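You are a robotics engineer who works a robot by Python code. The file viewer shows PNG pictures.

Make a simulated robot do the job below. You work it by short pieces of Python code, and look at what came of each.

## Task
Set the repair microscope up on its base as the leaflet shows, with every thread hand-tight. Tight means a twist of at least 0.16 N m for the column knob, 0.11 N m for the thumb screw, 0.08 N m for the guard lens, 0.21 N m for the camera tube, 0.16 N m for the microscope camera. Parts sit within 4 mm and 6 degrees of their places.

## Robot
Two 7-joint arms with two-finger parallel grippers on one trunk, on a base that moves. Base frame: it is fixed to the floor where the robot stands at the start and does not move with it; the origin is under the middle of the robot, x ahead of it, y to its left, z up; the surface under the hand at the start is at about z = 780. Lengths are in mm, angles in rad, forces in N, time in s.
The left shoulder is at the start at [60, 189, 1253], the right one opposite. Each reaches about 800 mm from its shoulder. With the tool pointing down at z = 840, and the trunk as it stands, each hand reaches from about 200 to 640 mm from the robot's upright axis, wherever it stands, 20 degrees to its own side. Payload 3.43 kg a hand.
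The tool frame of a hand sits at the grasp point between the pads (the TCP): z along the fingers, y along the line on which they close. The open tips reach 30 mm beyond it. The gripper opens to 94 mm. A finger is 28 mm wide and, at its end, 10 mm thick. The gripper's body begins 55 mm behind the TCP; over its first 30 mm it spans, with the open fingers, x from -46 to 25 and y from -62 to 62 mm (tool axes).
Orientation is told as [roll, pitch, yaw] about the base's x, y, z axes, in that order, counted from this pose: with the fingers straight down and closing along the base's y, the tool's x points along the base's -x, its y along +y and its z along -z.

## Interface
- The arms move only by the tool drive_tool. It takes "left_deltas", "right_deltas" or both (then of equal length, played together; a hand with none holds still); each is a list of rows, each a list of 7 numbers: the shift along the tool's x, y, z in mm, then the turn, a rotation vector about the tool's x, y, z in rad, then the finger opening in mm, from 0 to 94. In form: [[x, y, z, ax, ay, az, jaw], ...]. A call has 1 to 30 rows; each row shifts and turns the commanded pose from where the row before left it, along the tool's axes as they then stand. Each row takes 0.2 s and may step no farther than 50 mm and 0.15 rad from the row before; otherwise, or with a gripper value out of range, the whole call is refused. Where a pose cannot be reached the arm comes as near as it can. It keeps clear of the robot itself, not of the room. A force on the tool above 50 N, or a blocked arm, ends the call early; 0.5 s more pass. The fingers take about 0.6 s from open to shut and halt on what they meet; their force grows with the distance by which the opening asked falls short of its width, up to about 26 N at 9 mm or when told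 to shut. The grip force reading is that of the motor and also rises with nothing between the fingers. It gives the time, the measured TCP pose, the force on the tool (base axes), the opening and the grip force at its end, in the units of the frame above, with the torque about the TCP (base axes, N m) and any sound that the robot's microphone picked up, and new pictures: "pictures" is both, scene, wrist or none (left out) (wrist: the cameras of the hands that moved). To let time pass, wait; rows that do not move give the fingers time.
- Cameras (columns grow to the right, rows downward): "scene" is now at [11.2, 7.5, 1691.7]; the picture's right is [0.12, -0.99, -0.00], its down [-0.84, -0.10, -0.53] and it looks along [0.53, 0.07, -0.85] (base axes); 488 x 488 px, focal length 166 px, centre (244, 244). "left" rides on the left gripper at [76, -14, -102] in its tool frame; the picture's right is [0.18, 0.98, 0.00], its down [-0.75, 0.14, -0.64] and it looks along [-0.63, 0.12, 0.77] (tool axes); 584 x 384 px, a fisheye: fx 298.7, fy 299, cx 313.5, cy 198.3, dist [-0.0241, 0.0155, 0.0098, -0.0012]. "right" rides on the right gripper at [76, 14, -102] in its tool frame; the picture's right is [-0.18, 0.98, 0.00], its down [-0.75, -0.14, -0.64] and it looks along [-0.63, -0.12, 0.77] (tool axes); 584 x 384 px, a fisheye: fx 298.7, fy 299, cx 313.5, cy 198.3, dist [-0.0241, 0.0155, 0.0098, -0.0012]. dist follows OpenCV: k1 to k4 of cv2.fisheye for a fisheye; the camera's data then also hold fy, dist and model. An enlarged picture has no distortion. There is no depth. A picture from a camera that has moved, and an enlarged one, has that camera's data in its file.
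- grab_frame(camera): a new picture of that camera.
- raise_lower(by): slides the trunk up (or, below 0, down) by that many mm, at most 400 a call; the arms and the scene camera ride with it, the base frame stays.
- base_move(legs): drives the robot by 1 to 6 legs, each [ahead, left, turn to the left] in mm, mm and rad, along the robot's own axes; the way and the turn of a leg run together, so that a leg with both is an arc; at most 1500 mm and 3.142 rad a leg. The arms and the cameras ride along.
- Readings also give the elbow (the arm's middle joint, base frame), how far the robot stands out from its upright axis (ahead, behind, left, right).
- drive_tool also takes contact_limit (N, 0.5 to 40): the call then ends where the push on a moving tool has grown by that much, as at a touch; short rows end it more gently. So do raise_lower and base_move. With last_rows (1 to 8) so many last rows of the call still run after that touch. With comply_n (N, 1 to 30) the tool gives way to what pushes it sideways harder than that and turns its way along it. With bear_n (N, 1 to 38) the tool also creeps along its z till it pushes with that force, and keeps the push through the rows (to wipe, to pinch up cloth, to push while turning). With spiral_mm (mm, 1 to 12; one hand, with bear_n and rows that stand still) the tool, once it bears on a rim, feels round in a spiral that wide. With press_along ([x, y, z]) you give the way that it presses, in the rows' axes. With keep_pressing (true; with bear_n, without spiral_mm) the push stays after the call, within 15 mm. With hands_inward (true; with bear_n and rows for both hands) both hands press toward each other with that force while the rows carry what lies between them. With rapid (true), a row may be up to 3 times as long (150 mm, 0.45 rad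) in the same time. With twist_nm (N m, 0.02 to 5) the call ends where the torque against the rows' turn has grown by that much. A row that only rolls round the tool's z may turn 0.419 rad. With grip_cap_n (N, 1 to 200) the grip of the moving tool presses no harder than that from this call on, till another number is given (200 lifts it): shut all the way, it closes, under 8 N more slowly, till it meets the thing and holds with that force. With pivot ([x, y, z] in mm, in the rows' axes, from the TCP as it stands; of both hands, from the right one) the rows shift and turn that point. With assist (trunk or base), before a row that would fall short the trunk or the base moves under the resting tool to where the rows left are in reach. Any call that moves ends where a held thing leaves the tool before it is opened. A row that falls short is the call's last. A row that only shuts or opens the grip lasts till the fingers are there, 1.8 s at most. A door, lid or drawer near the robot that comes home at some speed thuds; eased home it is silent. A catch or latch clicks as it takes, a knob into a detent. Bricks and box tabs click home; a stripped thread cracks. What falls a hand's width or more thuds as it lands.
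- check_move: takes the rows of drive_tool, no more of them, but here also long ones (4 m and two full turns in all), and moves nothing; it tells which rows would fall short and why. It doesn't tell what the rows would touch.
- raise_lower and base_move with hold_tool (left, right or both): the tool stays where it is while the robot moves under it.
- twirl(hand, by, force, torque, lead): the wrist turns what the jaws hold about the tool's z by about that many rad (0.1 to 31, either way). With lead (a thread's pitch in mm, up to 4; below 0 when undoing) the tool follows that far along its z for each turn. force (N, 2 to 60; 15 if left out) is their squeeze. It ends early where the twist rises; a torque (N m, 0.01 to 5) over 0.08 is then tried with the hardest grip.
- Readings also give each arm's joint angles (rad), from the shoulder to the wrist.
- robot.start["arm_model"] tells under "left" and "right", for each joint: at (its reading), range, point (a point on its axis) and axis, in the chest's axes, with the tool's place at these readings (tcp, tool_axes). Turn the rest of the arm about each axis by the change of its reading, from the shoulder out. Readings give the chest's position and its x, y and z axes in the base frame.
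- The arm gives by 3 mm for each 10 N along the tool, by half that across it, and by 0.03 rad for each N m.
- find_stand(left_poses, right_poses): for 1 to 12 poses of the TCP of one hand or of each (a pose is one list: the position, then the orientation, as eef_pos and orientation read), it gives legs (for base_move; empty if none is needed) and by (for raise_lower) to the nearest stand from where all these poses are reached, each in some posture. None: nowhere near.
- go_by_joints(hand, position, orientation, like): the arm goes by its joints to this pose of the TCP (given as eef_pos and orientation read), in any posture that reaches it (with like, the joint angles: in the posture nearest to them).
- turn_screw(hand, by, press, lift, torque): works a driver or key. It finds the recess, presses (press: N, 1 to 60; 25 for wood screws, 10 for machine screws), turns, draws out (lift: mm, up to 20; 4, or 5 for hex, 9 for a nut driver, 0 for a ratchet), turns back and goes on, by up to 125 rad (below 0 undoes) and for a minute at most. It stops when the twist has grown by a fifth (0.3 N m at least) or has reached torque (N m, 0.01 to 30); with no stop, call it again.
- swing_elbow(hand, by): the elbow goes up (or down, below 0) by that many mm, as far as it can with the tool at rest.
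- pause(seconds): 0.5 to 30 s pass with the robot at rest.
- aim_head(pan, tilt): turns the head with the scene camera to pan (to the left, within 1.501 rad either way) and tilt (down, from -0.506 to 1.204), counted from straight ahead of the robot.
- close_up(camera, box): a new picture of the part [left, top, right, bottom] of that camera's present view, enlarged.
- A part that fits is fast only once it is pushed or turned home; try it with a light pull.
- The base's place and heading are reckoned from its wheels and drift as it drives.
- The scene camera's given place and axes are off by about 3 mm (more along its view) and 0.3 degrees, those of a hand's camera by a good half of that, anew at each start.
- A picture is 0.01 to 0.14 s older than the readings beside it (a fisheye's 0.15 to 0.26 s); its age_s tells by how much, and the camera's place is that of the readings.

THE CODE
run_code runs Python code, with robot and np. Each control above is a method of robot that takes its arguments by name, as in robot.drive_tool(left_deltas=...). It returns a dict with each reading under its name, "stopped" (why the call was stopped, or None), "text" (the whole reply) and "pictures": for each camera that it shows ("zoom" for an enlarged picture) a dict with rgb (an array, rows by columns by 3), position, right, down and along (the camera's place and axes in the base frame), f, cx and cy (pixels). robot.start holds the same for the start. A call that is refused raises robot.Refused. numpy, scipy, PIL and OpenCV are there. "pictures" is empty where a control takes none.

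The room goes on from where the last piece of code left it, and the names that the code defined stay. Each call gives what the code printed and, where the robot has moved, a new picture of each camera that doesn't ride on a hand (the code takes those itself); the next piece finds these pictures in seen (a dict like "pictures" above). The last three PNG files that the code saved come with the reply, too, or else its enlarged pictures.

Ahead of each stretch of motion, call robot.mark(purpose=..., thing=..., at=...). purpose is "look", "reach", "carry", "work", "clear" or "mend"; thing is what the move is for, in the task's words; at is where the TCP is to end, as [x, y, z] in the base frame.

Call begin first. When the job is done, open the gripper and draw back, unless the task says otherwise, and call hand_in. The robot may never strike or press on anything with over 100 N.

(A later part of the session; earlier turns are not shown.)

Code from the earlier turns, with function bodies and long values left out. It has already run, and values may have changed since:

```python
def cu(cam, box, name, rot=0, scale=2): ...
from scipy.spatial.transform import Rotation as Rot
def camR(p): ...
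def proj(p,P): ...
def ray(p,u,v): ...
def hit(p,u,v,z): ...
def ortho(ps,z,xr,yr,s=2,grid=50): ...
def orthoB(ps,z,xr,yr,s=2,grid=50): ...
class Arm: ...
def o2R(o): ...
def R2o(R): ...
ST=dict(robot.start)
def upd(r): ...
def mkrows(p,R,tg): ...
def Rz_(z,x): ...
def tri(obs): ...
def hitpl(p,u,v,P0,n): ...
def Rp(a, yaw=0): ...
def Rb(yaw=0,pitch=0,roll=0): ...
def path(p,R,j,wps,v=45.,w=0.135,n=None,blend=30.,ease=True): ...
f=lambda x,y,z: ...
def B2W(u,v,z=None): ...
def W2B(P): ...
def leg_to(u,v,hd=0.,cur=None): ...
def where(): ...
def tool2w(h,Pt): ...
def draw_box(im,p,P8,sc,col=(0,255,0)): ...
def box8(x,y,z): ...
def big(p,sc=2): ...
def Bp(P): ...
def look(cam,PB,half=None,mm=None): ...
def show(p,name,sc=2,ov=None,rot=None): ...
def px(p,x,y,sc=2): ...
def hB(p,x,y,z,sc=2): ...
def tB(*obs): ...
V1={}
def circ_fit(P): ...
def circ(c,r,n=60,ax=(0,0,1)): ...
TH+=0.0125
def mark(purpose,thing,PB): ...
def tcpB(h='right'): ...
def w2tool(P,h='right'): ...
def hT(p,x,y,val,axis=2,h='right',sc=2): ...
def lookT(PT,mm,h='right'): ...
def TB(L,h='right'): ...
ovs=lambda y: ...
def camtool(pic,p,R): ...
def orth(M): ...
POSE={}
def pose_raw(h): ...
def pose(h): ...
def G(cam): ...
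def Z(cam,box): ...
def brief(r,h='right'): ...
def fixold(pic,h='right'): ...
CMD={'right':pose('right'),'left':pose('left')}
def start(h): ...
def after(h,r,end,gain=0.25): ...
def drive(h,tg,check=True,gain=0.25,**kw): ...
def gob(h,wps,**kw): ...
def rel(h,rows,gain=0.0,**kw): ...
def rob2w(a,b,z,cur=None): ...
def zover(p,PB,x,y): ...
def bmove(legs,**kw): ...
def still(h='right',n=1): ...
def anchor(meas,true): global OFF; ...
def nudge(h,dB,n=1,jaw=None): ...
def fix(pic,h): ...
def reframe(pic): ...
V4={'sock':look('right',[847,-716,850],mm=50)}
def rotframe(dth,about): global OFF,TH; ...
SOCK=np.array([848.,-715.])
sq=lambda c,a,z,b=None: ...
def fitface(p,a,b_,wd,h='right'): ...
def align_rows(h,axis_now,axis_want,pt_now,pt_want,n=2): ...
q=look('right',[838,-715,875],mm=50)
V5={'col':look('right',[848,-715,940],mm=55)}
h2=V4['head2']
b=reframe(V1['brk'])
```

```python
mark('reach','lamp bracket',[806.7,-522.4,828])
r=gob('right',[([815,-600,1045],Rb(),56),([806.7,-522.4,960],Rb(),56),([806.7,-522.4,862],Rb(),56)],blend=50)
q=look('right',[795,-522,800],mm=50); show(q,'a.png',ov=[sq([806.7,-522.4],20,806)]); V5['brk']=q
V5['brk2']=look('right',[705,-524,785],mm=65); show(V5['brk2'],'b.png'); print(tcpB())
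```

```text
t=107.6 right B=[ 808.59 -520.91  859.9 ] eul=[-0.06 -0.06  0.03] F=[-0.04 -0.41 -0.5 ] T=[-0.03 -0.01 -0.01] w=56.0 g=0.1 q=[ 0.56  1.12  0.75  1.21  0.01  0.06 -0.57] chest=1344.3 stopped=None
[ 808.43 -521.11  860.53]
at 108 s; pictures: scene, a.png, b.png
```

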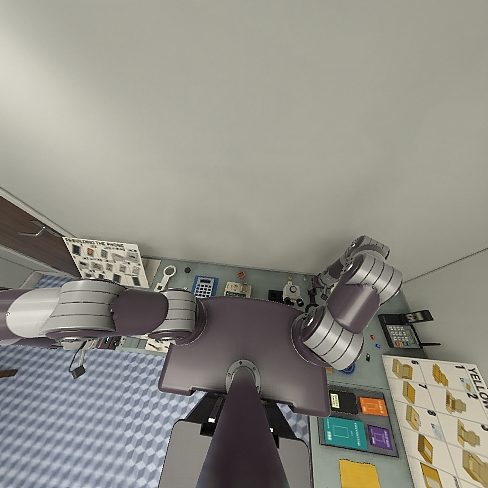

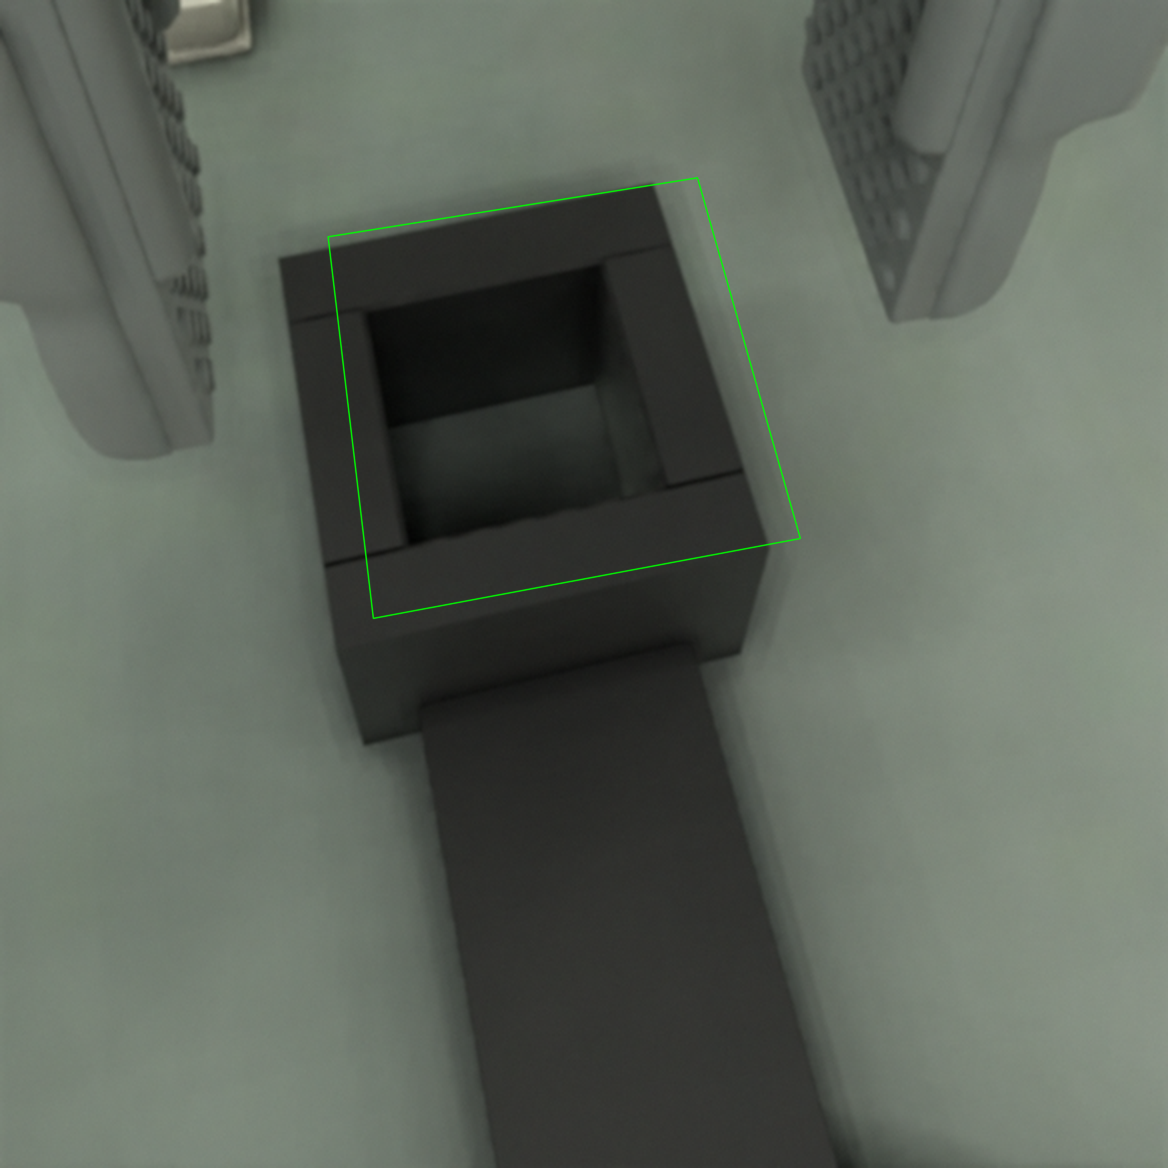

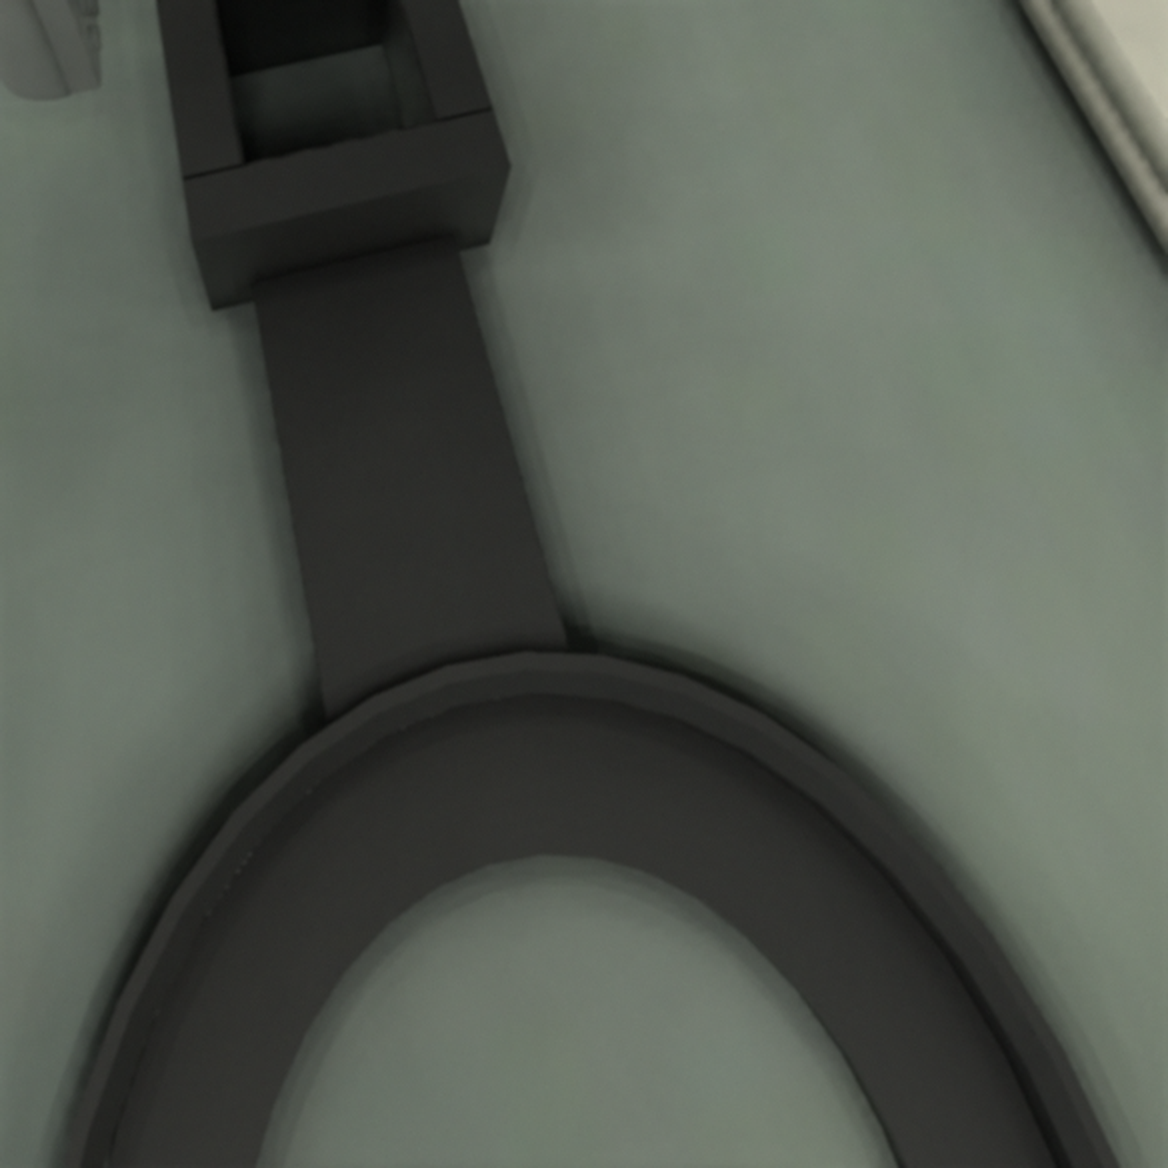

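```python
q=V5['brk']; c=hB(q,363,744,780.5); c2=hB(q,741,652,780.5); print(c,c2,zover(q,c,338,651),zover(q,c2,769,546))
zt=zover(q,c2,769,546)[0]
P=np.array([hB(q,*a,zt) for a in ((279,259),(655,186),(769,546),(338,651))]); print(P,P.mean(0),np.linalg.norm(P-np.roll(P,1,0),axis=1),np.degrees(np.arctan2(*(P[0]+P[1]-P[2]-P[3])[[1,0]])))
Q=np.array([hB(q,*a,zt) for a in ((366,313),(604,263),(668,487),(408,546))]); print(Q.mean(0),np.linalg.norm(Q-np.roll(Q,1,0),axis=1))
q2=V5['brk2']; print(circ_fit([hB(q2,*a,784) for a in ((257,1160),(340,975),(440,890),(553,855),(700,900),(820,1030),(895,1160))]),circ_fit([hB(q2,*a,790) for a in ((78,1140),(150,920),(320,725),(535,651),(760,715),(960,905),(1110,1150))]))
print(hB(q,422,708,787),hB(q,697,646,787),hB(q2,324,710,787),hB(q2,565,637,787))
```

```text
[ 783.36 -499.02  780.5 ] [ 785.11 -538.64  780.5 ] (np.float64(809.2), 0.1) (np.float64(810.0), 0.1)
[[ 822.65 -497.37  810.  ]
 [ 824.14 -536.89  810.  ]
 [ 785.18 -538.53  810.  ]
 [ 783.12 -499.18  810.  ]] [ 803.77 -517.99  810.  ] [39.57 39.55 38.99 39.41] 2.5244600563958666
[ 803.64 -518.07  810.  ] [23.9  24.43 24.01 24.43]
(array([ 690.69, -522.56]), np.float64(31.98948127808577), np.float64(0.3118845818644935)) (array([ 690.59, -522.86]), np.float64(49.19770334410556), np.float64(0.6959447565354253))
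[ 783.8  -505.41  787.  ] [ 784.61 -533.35  787.  ] [ 738.35 -506.82  787.  ] [ 739.76 -534.8   787.  ]
at 108 s; pictures: none, as the robot has not moved
```

```python
Rg=Rb(np.radians(2.4))
r=gob('right',[([803.6,-518.8,845],Rg,54),([803.6,-518.8,830],Rg,50)],n=5)
r=rel('right',[[0,0,0,0,0,0,0]]); assert 35<r['right_width']<44
mark('carry','lamp bracket',[848,-715,949])
r=gob('right',[([803.6,-518.8,880],Rg,0)],n=4); ZG=None
q=lookT([10,0,35],45); show(q,'a.png',ov=[TB(sq([0,0],20,21))]); V5['brkh']=q; print(tcpB())
q2=lookT([100,0,45],65); show(q2,'b.png',ov=[TB(circ([114,0,46],32))]); V5['brkh2']=q2
```

```text
t=109.2 right B=[ 805.02 -520.49  829.4 ] eul=[0.   0.11 2.33] F=[-0.71  0.68  0.7 ] T=[0.04 0.04 0.  ] w=50.0 g=0.0 q=[ 0.56  1.24  0.73  1.11 -0.02  0.06 -0.58] chest=1344.3 stopped=None
t=110.0 right B=[ 804.8 -520.2  829.6] eul=[-0.06  0.    2.33] F=[-1.32 -1.02  1.6 ] T=[ 0.02 -0.03  0.01] w=39.9 g=25.9 q=[ 0.55  1.24  0.73  1.11 -0.06  0.06 -0.55] chest=1344.3 stopped=None
    left_mean force : [-0.39, -0.03, 0.07]
    right_mean force : [0.1, -0.42, 0.76]
t=111.3 right B=[ 804.7 -519.   878.4] eul=[-0.4   0.    2.38] F=[-0.04 -0.41 -0.9 ] T=[ 0.03 -0.06 -0.01] w=39.9 g=26.1 q=[ 0.55  1.04  0.78  1.26 -0.06  0.05 -0.54] chest=1344.3 stopped=None
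[ 804.64 -519.08  878.47]
at 111 s; pictures: scene, a.png, b.png
```

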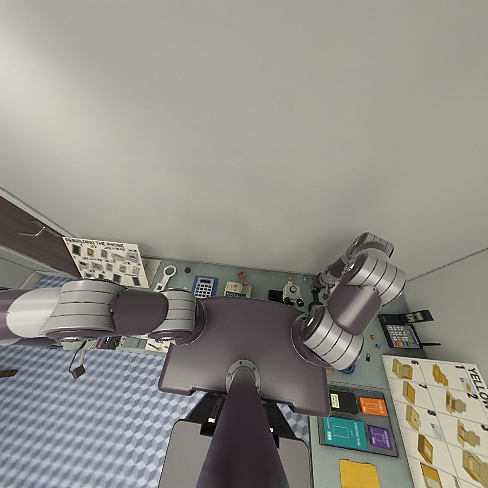

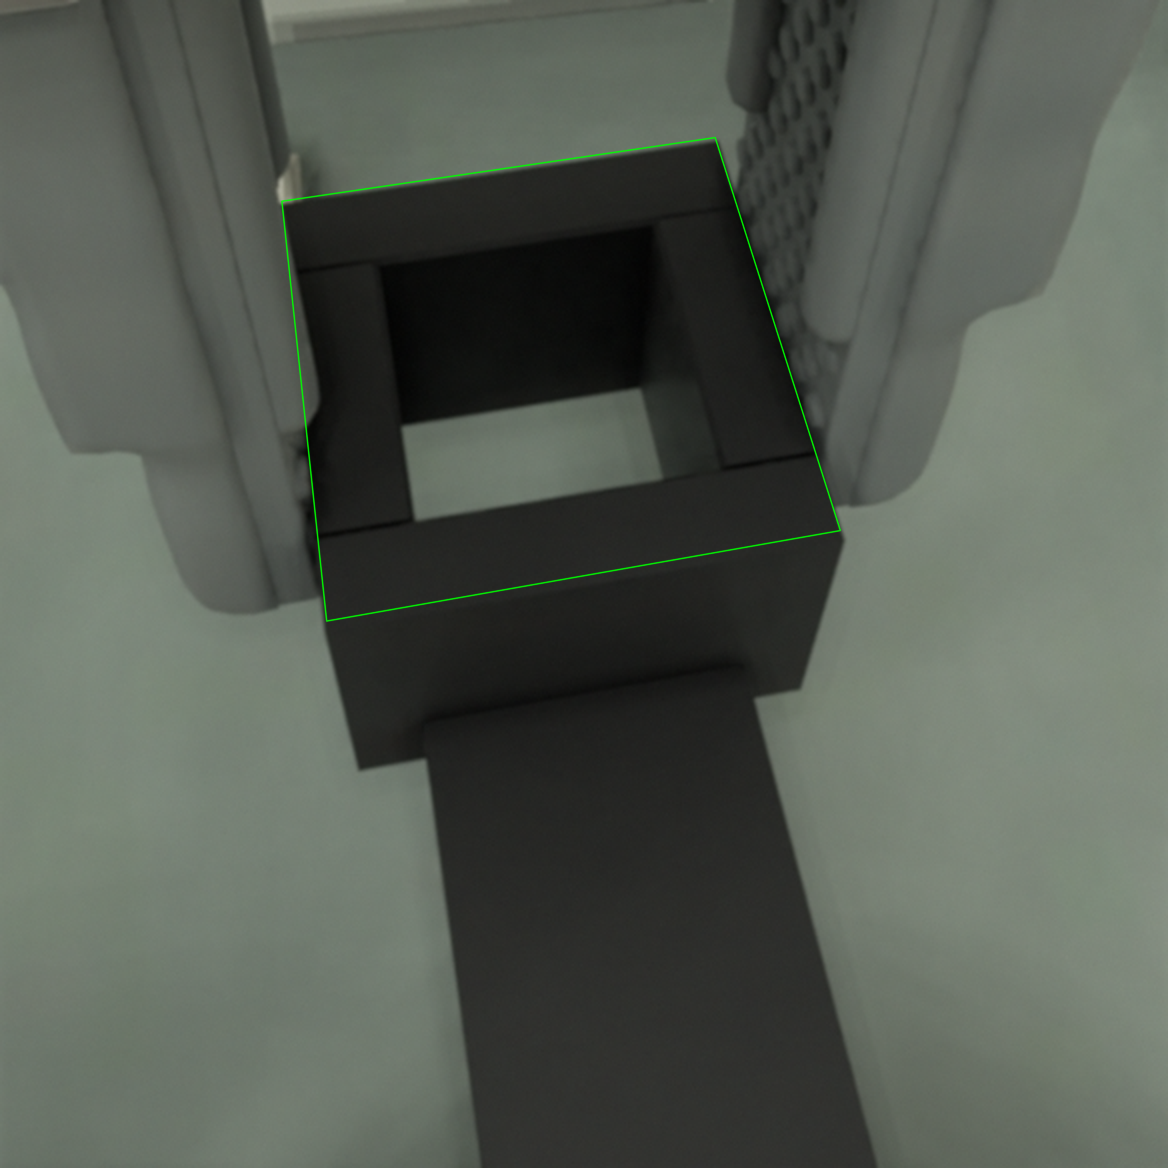

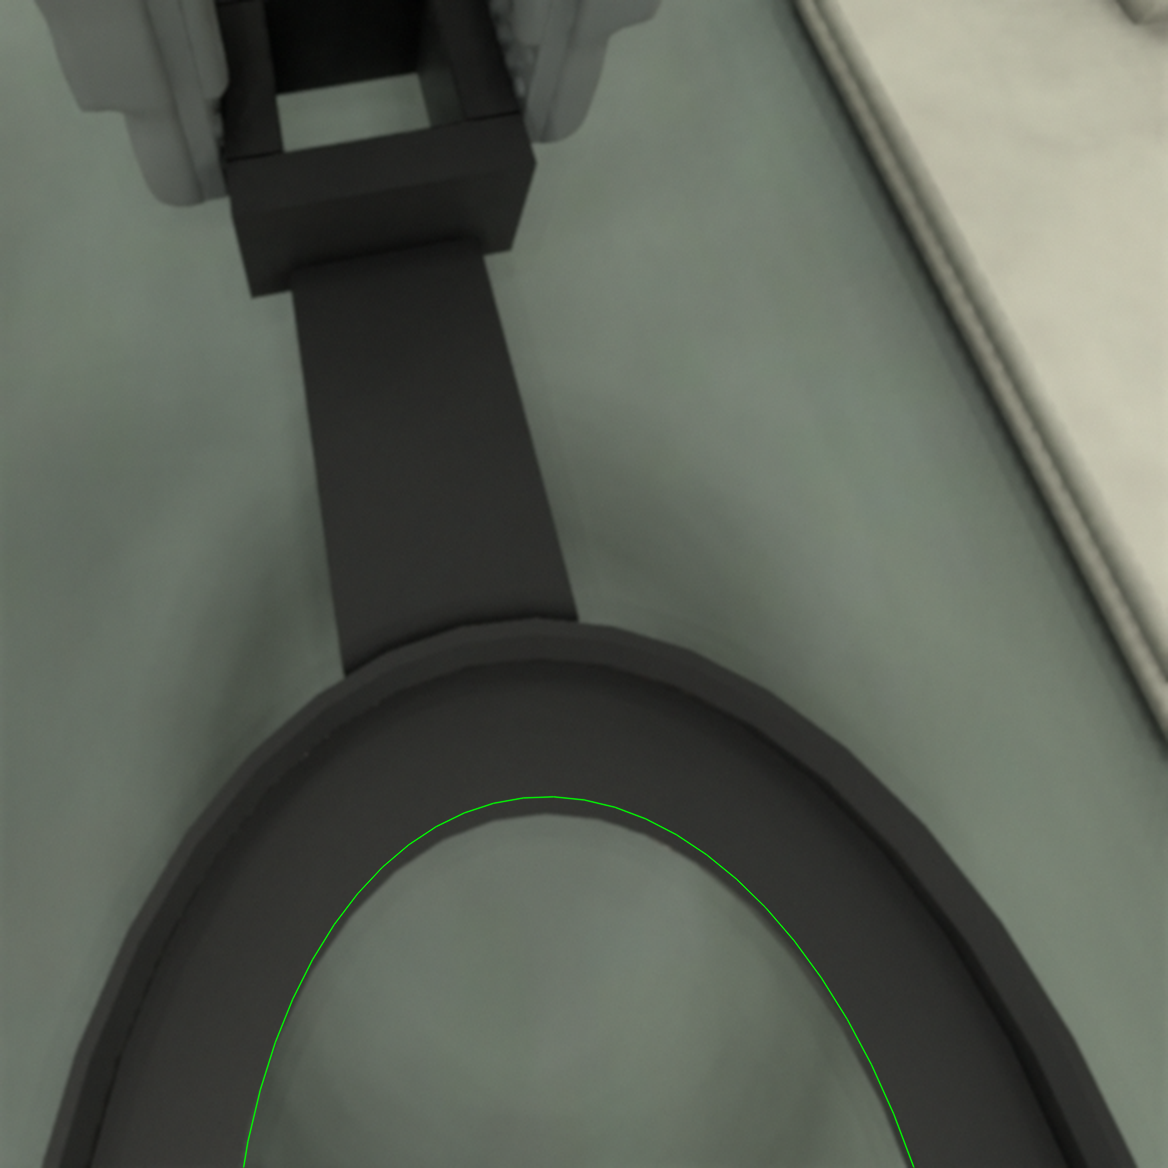

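```python
r=gob('right',[([810,-540,1040],Rb(0.02),0),([835,-650,1075],Rb(),0),([848.9,-715.3,1075],Rb(),0),([848.9,-715.3,1041.5],Rb(),0)],blend=30,v=36)
q=lookT([5,0,40],35); show(q,'a.png',ov=[TB(sq([0.5,0],12.3,21)),circ([848.4,-715.3,1001],3),sq([848.4,-715.3],11,988)]); print(tcpB())
q2=look('right',[790,-715,800],mm=110); show(q2,'b.png',ov=[circ([733,-715,800],35),circ([779.5,-737,815],5),circ([779.5,-693,815],5),sq(SOCK,23,860)])
```

```text
t=114.3 right B=[ 849.14 -717.31 1040.7 ] eul=[-0.11  0.11 -0.02] F=[-0.53  0.61 -0.7 ] T=[-0.01 -0.05  0.04] w=39.9 g=26.5 q=[ 0.85  0.98  0.4   1.06 -0.    0.7  -0.85] chest=1343.9 stopped=None
[ 849.1  -716.49 1040.91]
at 114 s; pictures: scene, a.png, b.png
```

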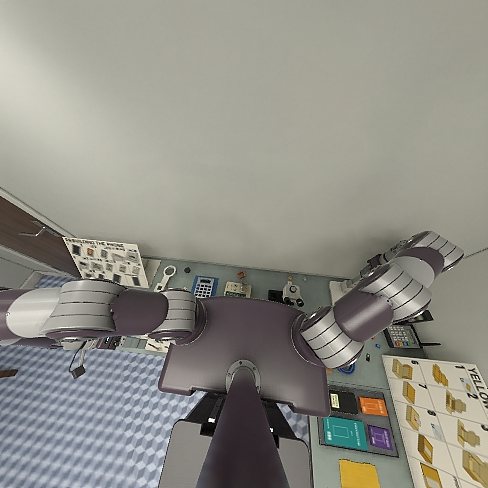

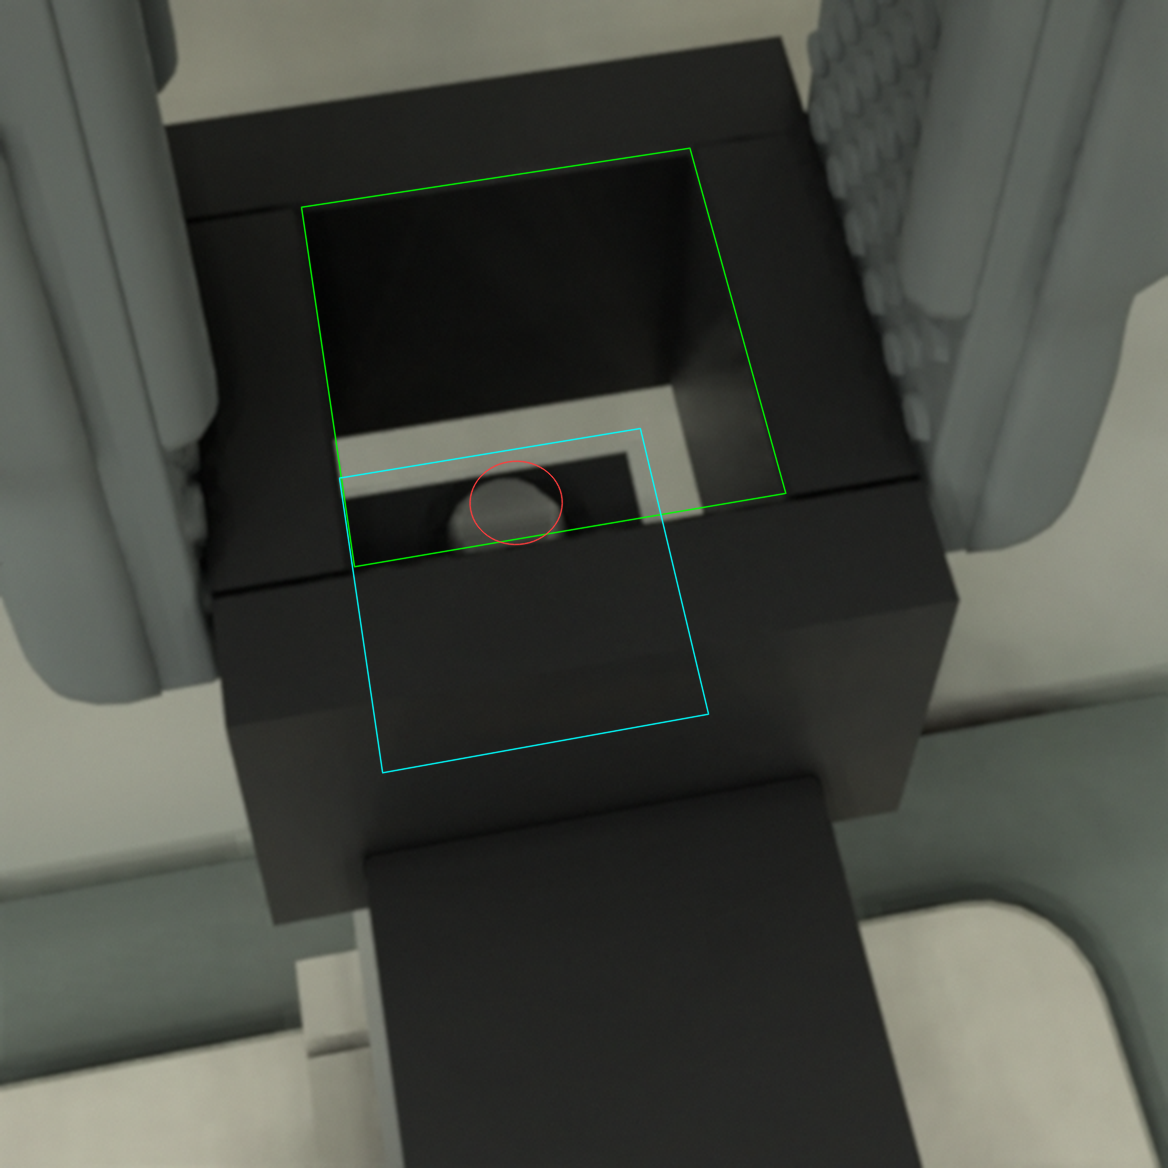

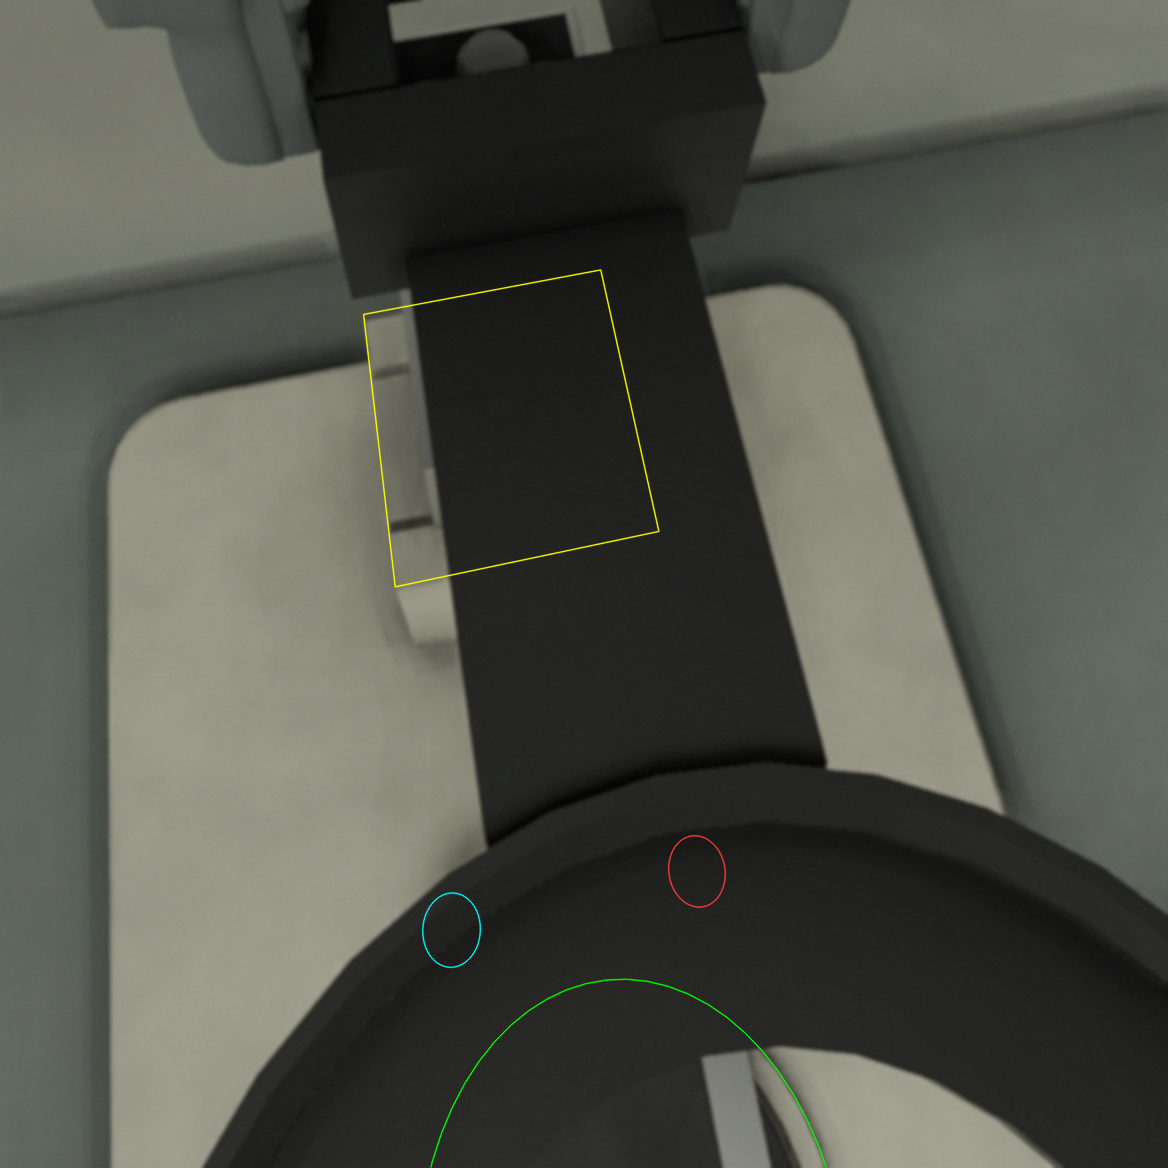

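```python
r=rel('right',nudge('right',[-1.0,1.6,0])+nudge('right',[0,0,-10],5)+nudge('right',[0,0,-88],20),contact_limit=8); print(tcpB())
q=lookT([10,0,30],60); show(q,'a.png',ov=[sq([848,-715],12.25,986.7)])
```

```text
t=120.2 right B=[ 848.28 -716.16  951.  ] eul=[-0.06 -0.06  0.09] F=[ 2.87 -0.59 -0.9 ] T=[ 0.   -0.15 -0.01] w=39.9 g=25.7 q=[ 0.85  1.24  0.38  0.9   0.    0.63 -0.86] chest=1343.8 stopped=stopped in row 26 (right hand): the force on the tool changed by as much as was asked; the commanded pose now lies on the row's line, as far along as the tool got
[ 847.93 -716.03  951.53]
at 120 s; pictures: scene, a.png
```

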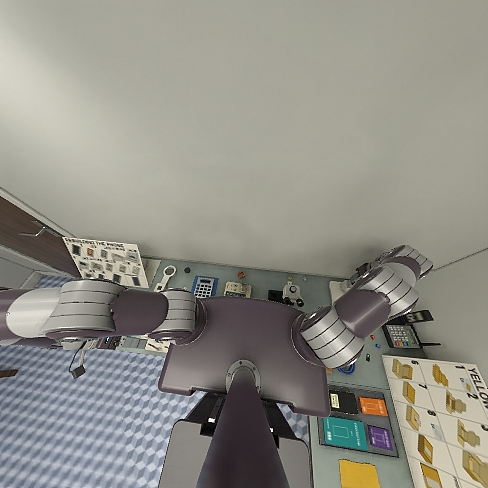

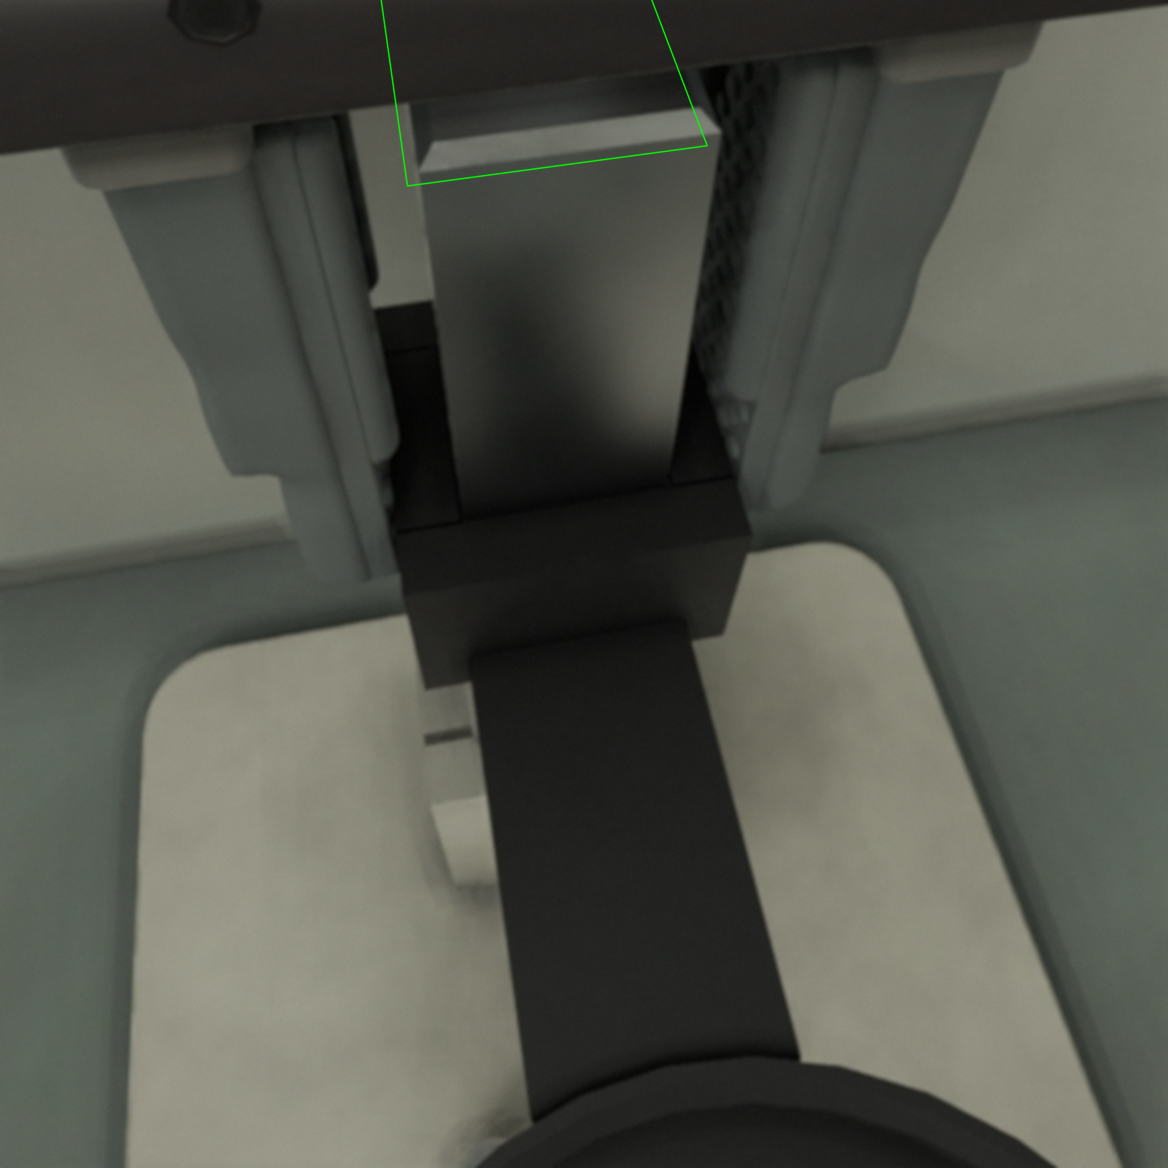

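```python
mark('work','lamp bracket',[848,-715,949])
r=rel('right',[[0,0,0,0,0,0,0]]*4,bear_n=10); print(tcpB())
```

```text
t=121.1 right B=[ 848.28 -715.84  950.9 ] eul=[-0.29 -0.11  0.09] F=[ 3.59 -0.95  9.4 ] T=[ 0.04 -0.04 -0.04] w=39.9 g=26.2 q=[ 0.85  1.24  0.38  0.89  0.    0.63 -0.85] chest=1344.1 stopped=None
    left_mean force : [-0.1, -0.09, -0.23]
    right_mean force : [2.67, 0.61, 7.05]
[ 848.11 -715.9   950.54]
at 121 s; pictures: scene
```

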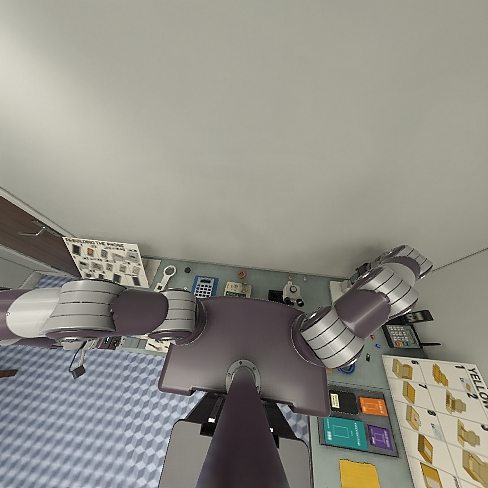

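```python
mark('clear','lamp bracket',[840,-710,1050])
p,R=pose('right'); CMD['right']=(p-[0,0,4],R)
r=rel('right',[[0,0,-4,0,0,0,0],[0,0,0,0,0,0,54]])
r=gob('right',[([848,-715.5,1035],Rb(),54),([825,-690,1055],Rb(),54)])
q=look('right',[830,-715,925],mm=60); show(q,'a.png',ov=[sq(SOCK,20,929.5),sq(SOCK,12.25,986.7),sq(SOCK,23,860)]); V5['col2']=q
sp=look('scene',[862,-86,790],half=24); show(sp,'b.png')
```

```text
t=122.2 right B=[ 847.11 -714.37  949.  ] eul=[-0.17  0.    0.09] F=[-0.54 -0.02  0.2 ] T=[-0.03 -0.01 -0.01] w=53.7 g=0.2 q=[ 0.85  1.23  0.39  0.9  -0.    0.62 -0.85] chest=1345.2 stopped=None
t=123.6 right B=[ 823.05 -688.24 1055.3 ] eul=[ 0.06 -0.17  0.09] F=[ 0.86 -1.15  0.8 ] T=[ 0.01 -0.    0.  ] w=53.7 g=0.1 q=[ 0.85  0.81  0.49  1.24  0.01  0.6  -0.86] chest=1344.1 stopped=None
at 124 s; pictures: scene, a.png, b.png
```

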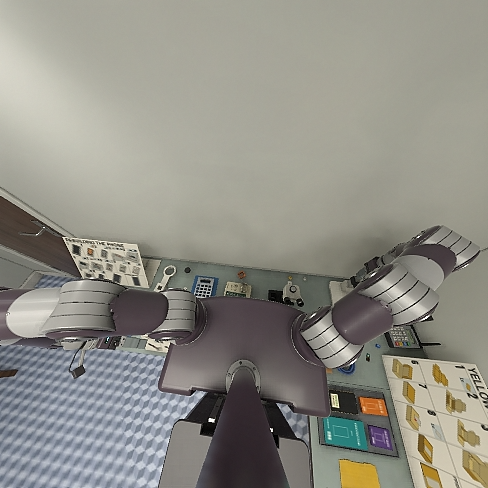

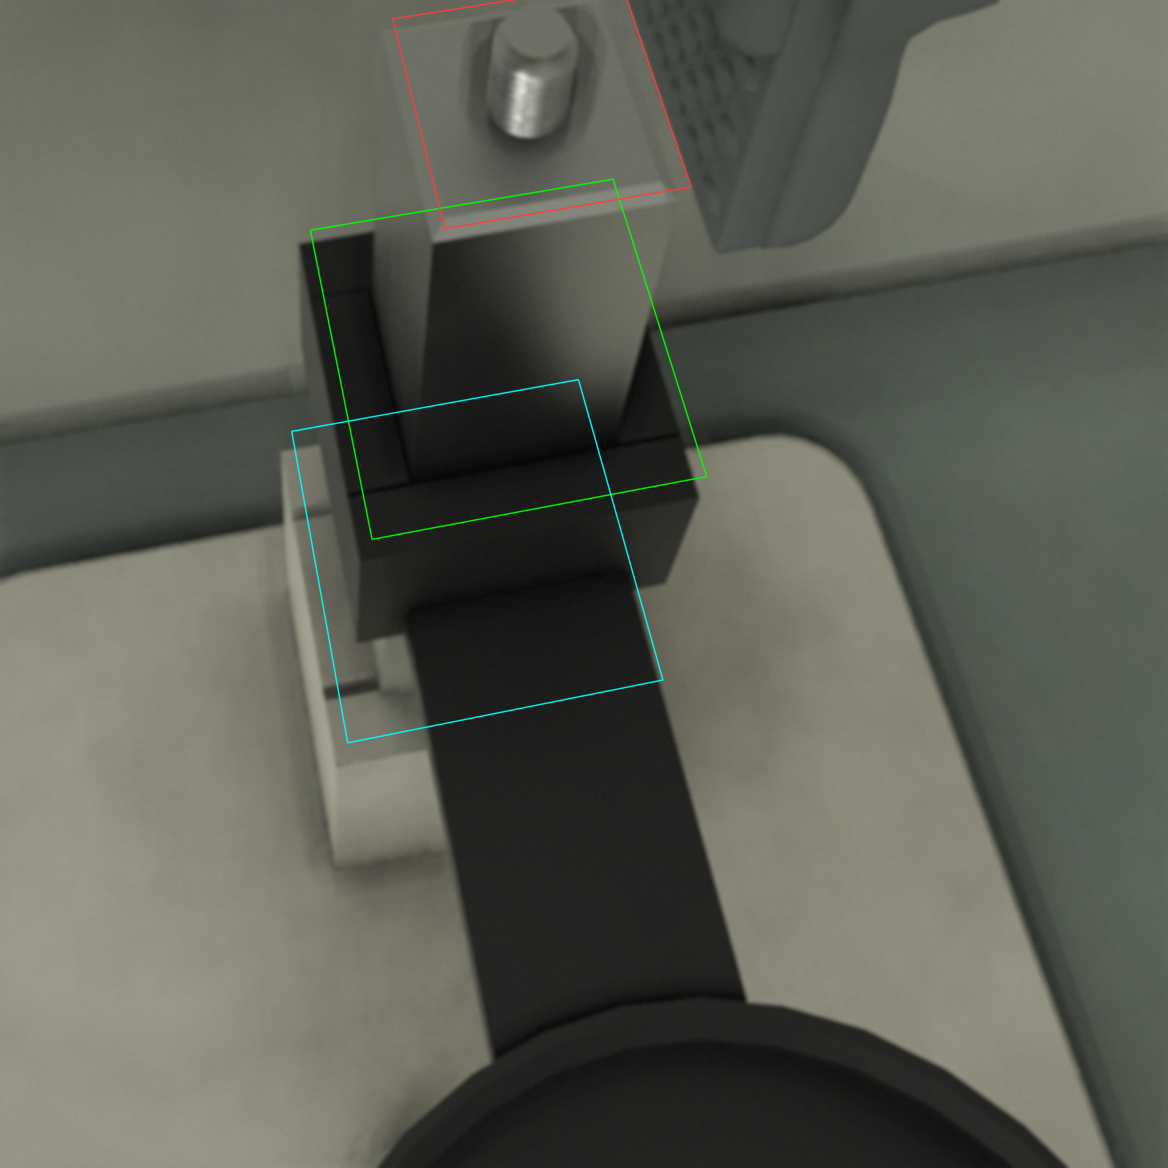

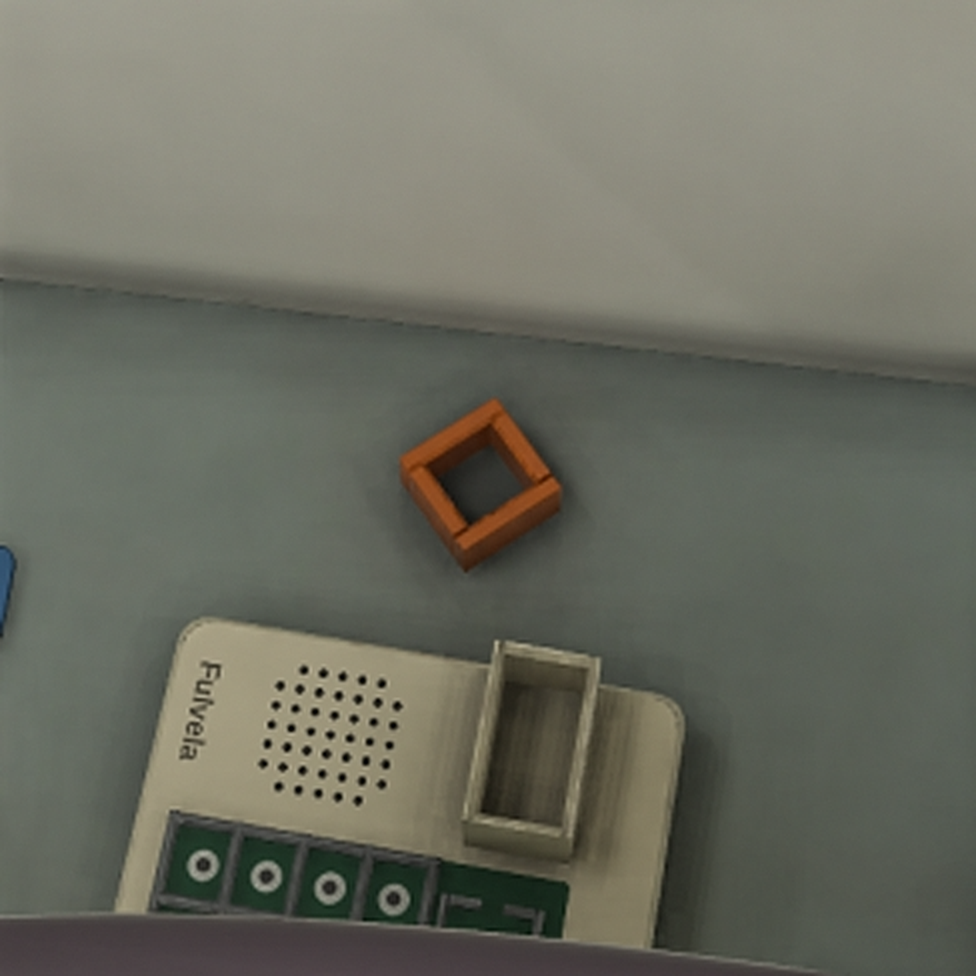

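```python
def after(h,r,end,gain=0.2):
    pm,Rm=pose(h)
    if r['stopped'] or end is None: CMD[h]=(pm,Rm)
    else:
        e=pm-end[0]; w=Rot.from_matrix(end[1].T@Rm).as_rotvec()
        F=np.linalg.norm(r[h+'_contact_force'])
        if np.linalg.norm(e)>4: print('   (off commanded by',Rot.from_euler('z',-TH).apply(e),')')
        else: POSE[(h,ST['t'])]=(end[0]+0.55*e, end[1]@Rot.from_rotvec(0.8*w).as_matrix())
        CMD[h]=(end[0]+gain*e, end[1]@Rot.from_rotvec(gain*w).as_matrix())
anchor([847.3,-714.5],SOCK)
P=np.array([hB(sp,*a,796) for a in ((497,399),(561,486),(458,550),(400,466))]); print(P,P.mean(0),np.linalg.norm(P-np.roll(P,1,0),axis=1)); 
d=P[0]-P[3]+P[1]-P[2]; yaw=np.arctan2(d[1],d[0]); print(np.degrees(yaw), hB(sp,484,337,780.5))
SP=P.mean(0); Rs=Rb(yaw,-0.35)
def zB(R): return Rot.from_euler('z',-TH).apply(R[:,2])
def axB(R): return Rot.from_euler('z',-TH).as_matrix()@R
mark('reach','spacer',[SP[0]-8,SP[1]+6,812])
hov=np.array([SP[0]-12,SP[1]+5,790])-zB(Rs)*70
print(hov)
r=gob('right',[([800,-400,1040],Rb(yaw*0.4,-0.15),54),([815,-120,990],Rb(yaw,-0.33),54),(hov,Rs,54)],blend=70)
q=look('right',[SP[0],SP[1],790],mm=55); show(q,'a.png',ov=[np.r_[P,P[:1]]]); V5['sp']=q; show(G('right'),'b.png',rot=True)
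```

```text
OFF [16.24 14.62]
[[ 891.46  -86.32  796.  ]
 [ 865.1  -109.46  796.  ]
 [ 840.85  -80.48  796.  ]
 [ 865.82  -59.15  796.  ]] [865.81 -83.85 796.  ] [37.36 35.08 37.78 32.83]
-48.38025898024741 [918.83 -78.65 780.5 ]
[837.87 -60.91 855.76]
t=127.7 right B=[837.24 -58.79 857.5 ] eul=[ -0.29 -19.94 -48.38] F=[-0.44  0.26 -0.5 ] T=[0.02 0.   0.  ] w=53.7 g=0.0 q=[-0.9   1.58  0.05  1.22  2.35 -0.49 -0.66] chest=1344.0 stopped=None
at 128 s; pictures: scene, a.png, b.png
```

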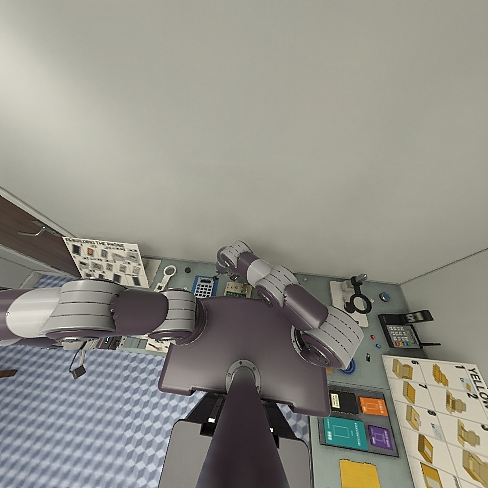

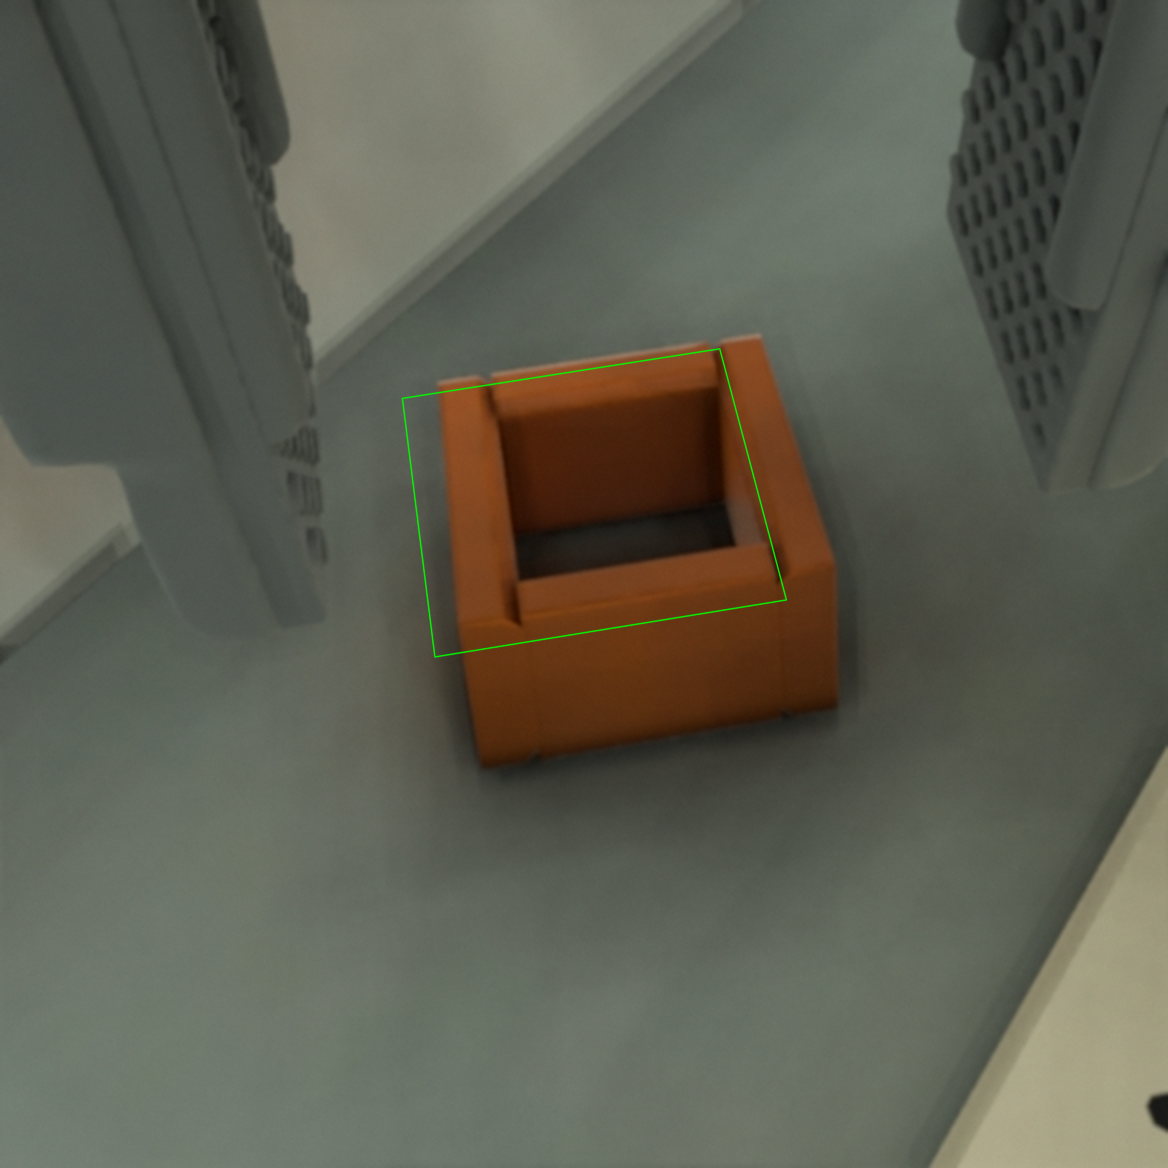

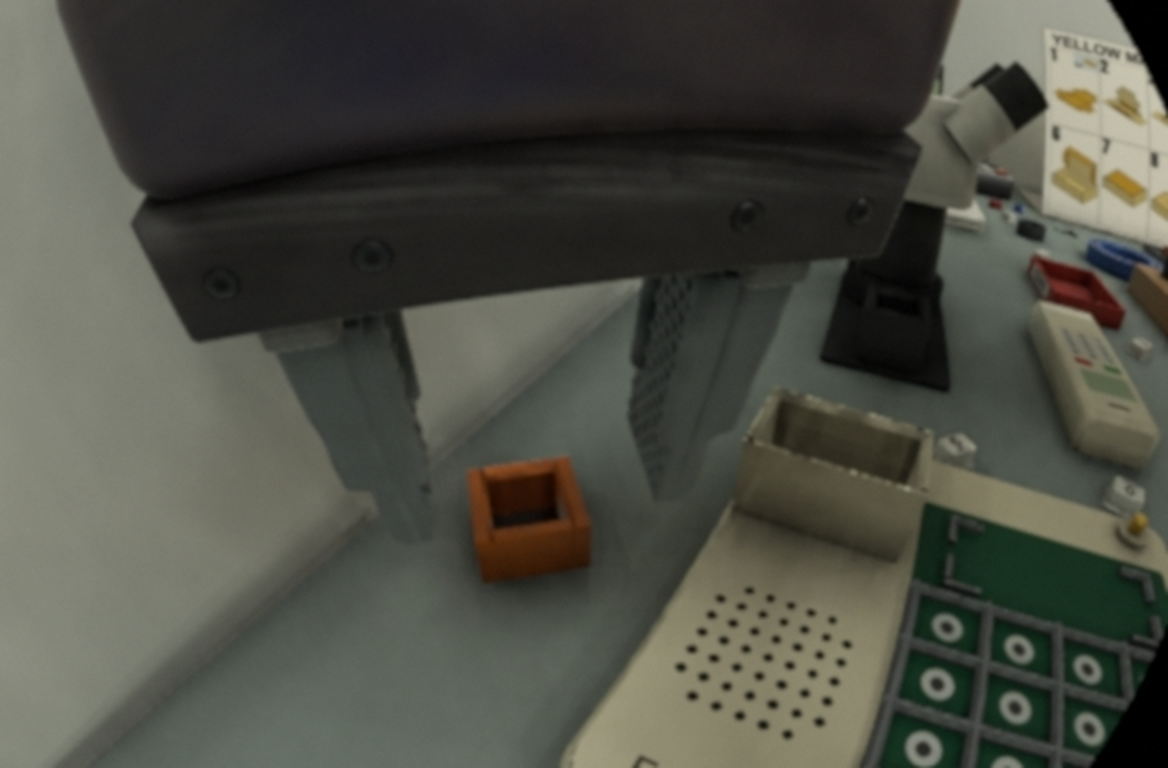

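```python
q=V5['sp']; c=hB(q,481,768,780.7); c2=hB(q,837,707,780.7); print(c,c2,np.linalg.norm(c-c2),zover(q,c,460,640),zover(q,c2,836,566))
d=c-c2; yaw=np.arctan2(d[1],d[0])-np.pi/2; print(np.degrees(yaw))
for zt in (798,800): 
    P=np.array([hB(q,*a,zt) for a in ((439,383),(761,335),(836,562),(460,636))]); print(P.mean(0),np.linalg.norm(P-np.roll(P,1,0),axis=1))
print('wall',hB(q,330,382,780.5),hB(q,750,12,780.5))
f=G('right'); 
def hF(f,x,y,z): return W2B(hit(f,584-x/2,384-y/2,z))
print('cradle',hF(f,735,508,802),hF(f,897,558,802)); cc=hF(f,735,508,802); print(zover(dict(f),cc,745,440) if False else '')
V5['headside']=look('right',[730,-374,890],mm=90); show(V5['headside'],'a.png')
```

```text
[863.7 -60.5 780.7] [837.27 -83.23 780.7 ] 34.86203865269821 (np.float64(798.0), 0.0) (np.float64(799.6), 0.2)
-49.30767402487069
[862.68 -86.51 798.  ] [36.4  35.39 34.86 35.51]
[861.36 -84.74 800.  ] [35.84 34.84 34.32 34.96]
wall [914.95 -98.04 780.5 ] [ 914.9  -202.52  780.5 ]
cradle [ 799.38 -106.65  802.  ] [ 746.4  -104.89  802.  ]
at 128 s; pictures: a.png
```

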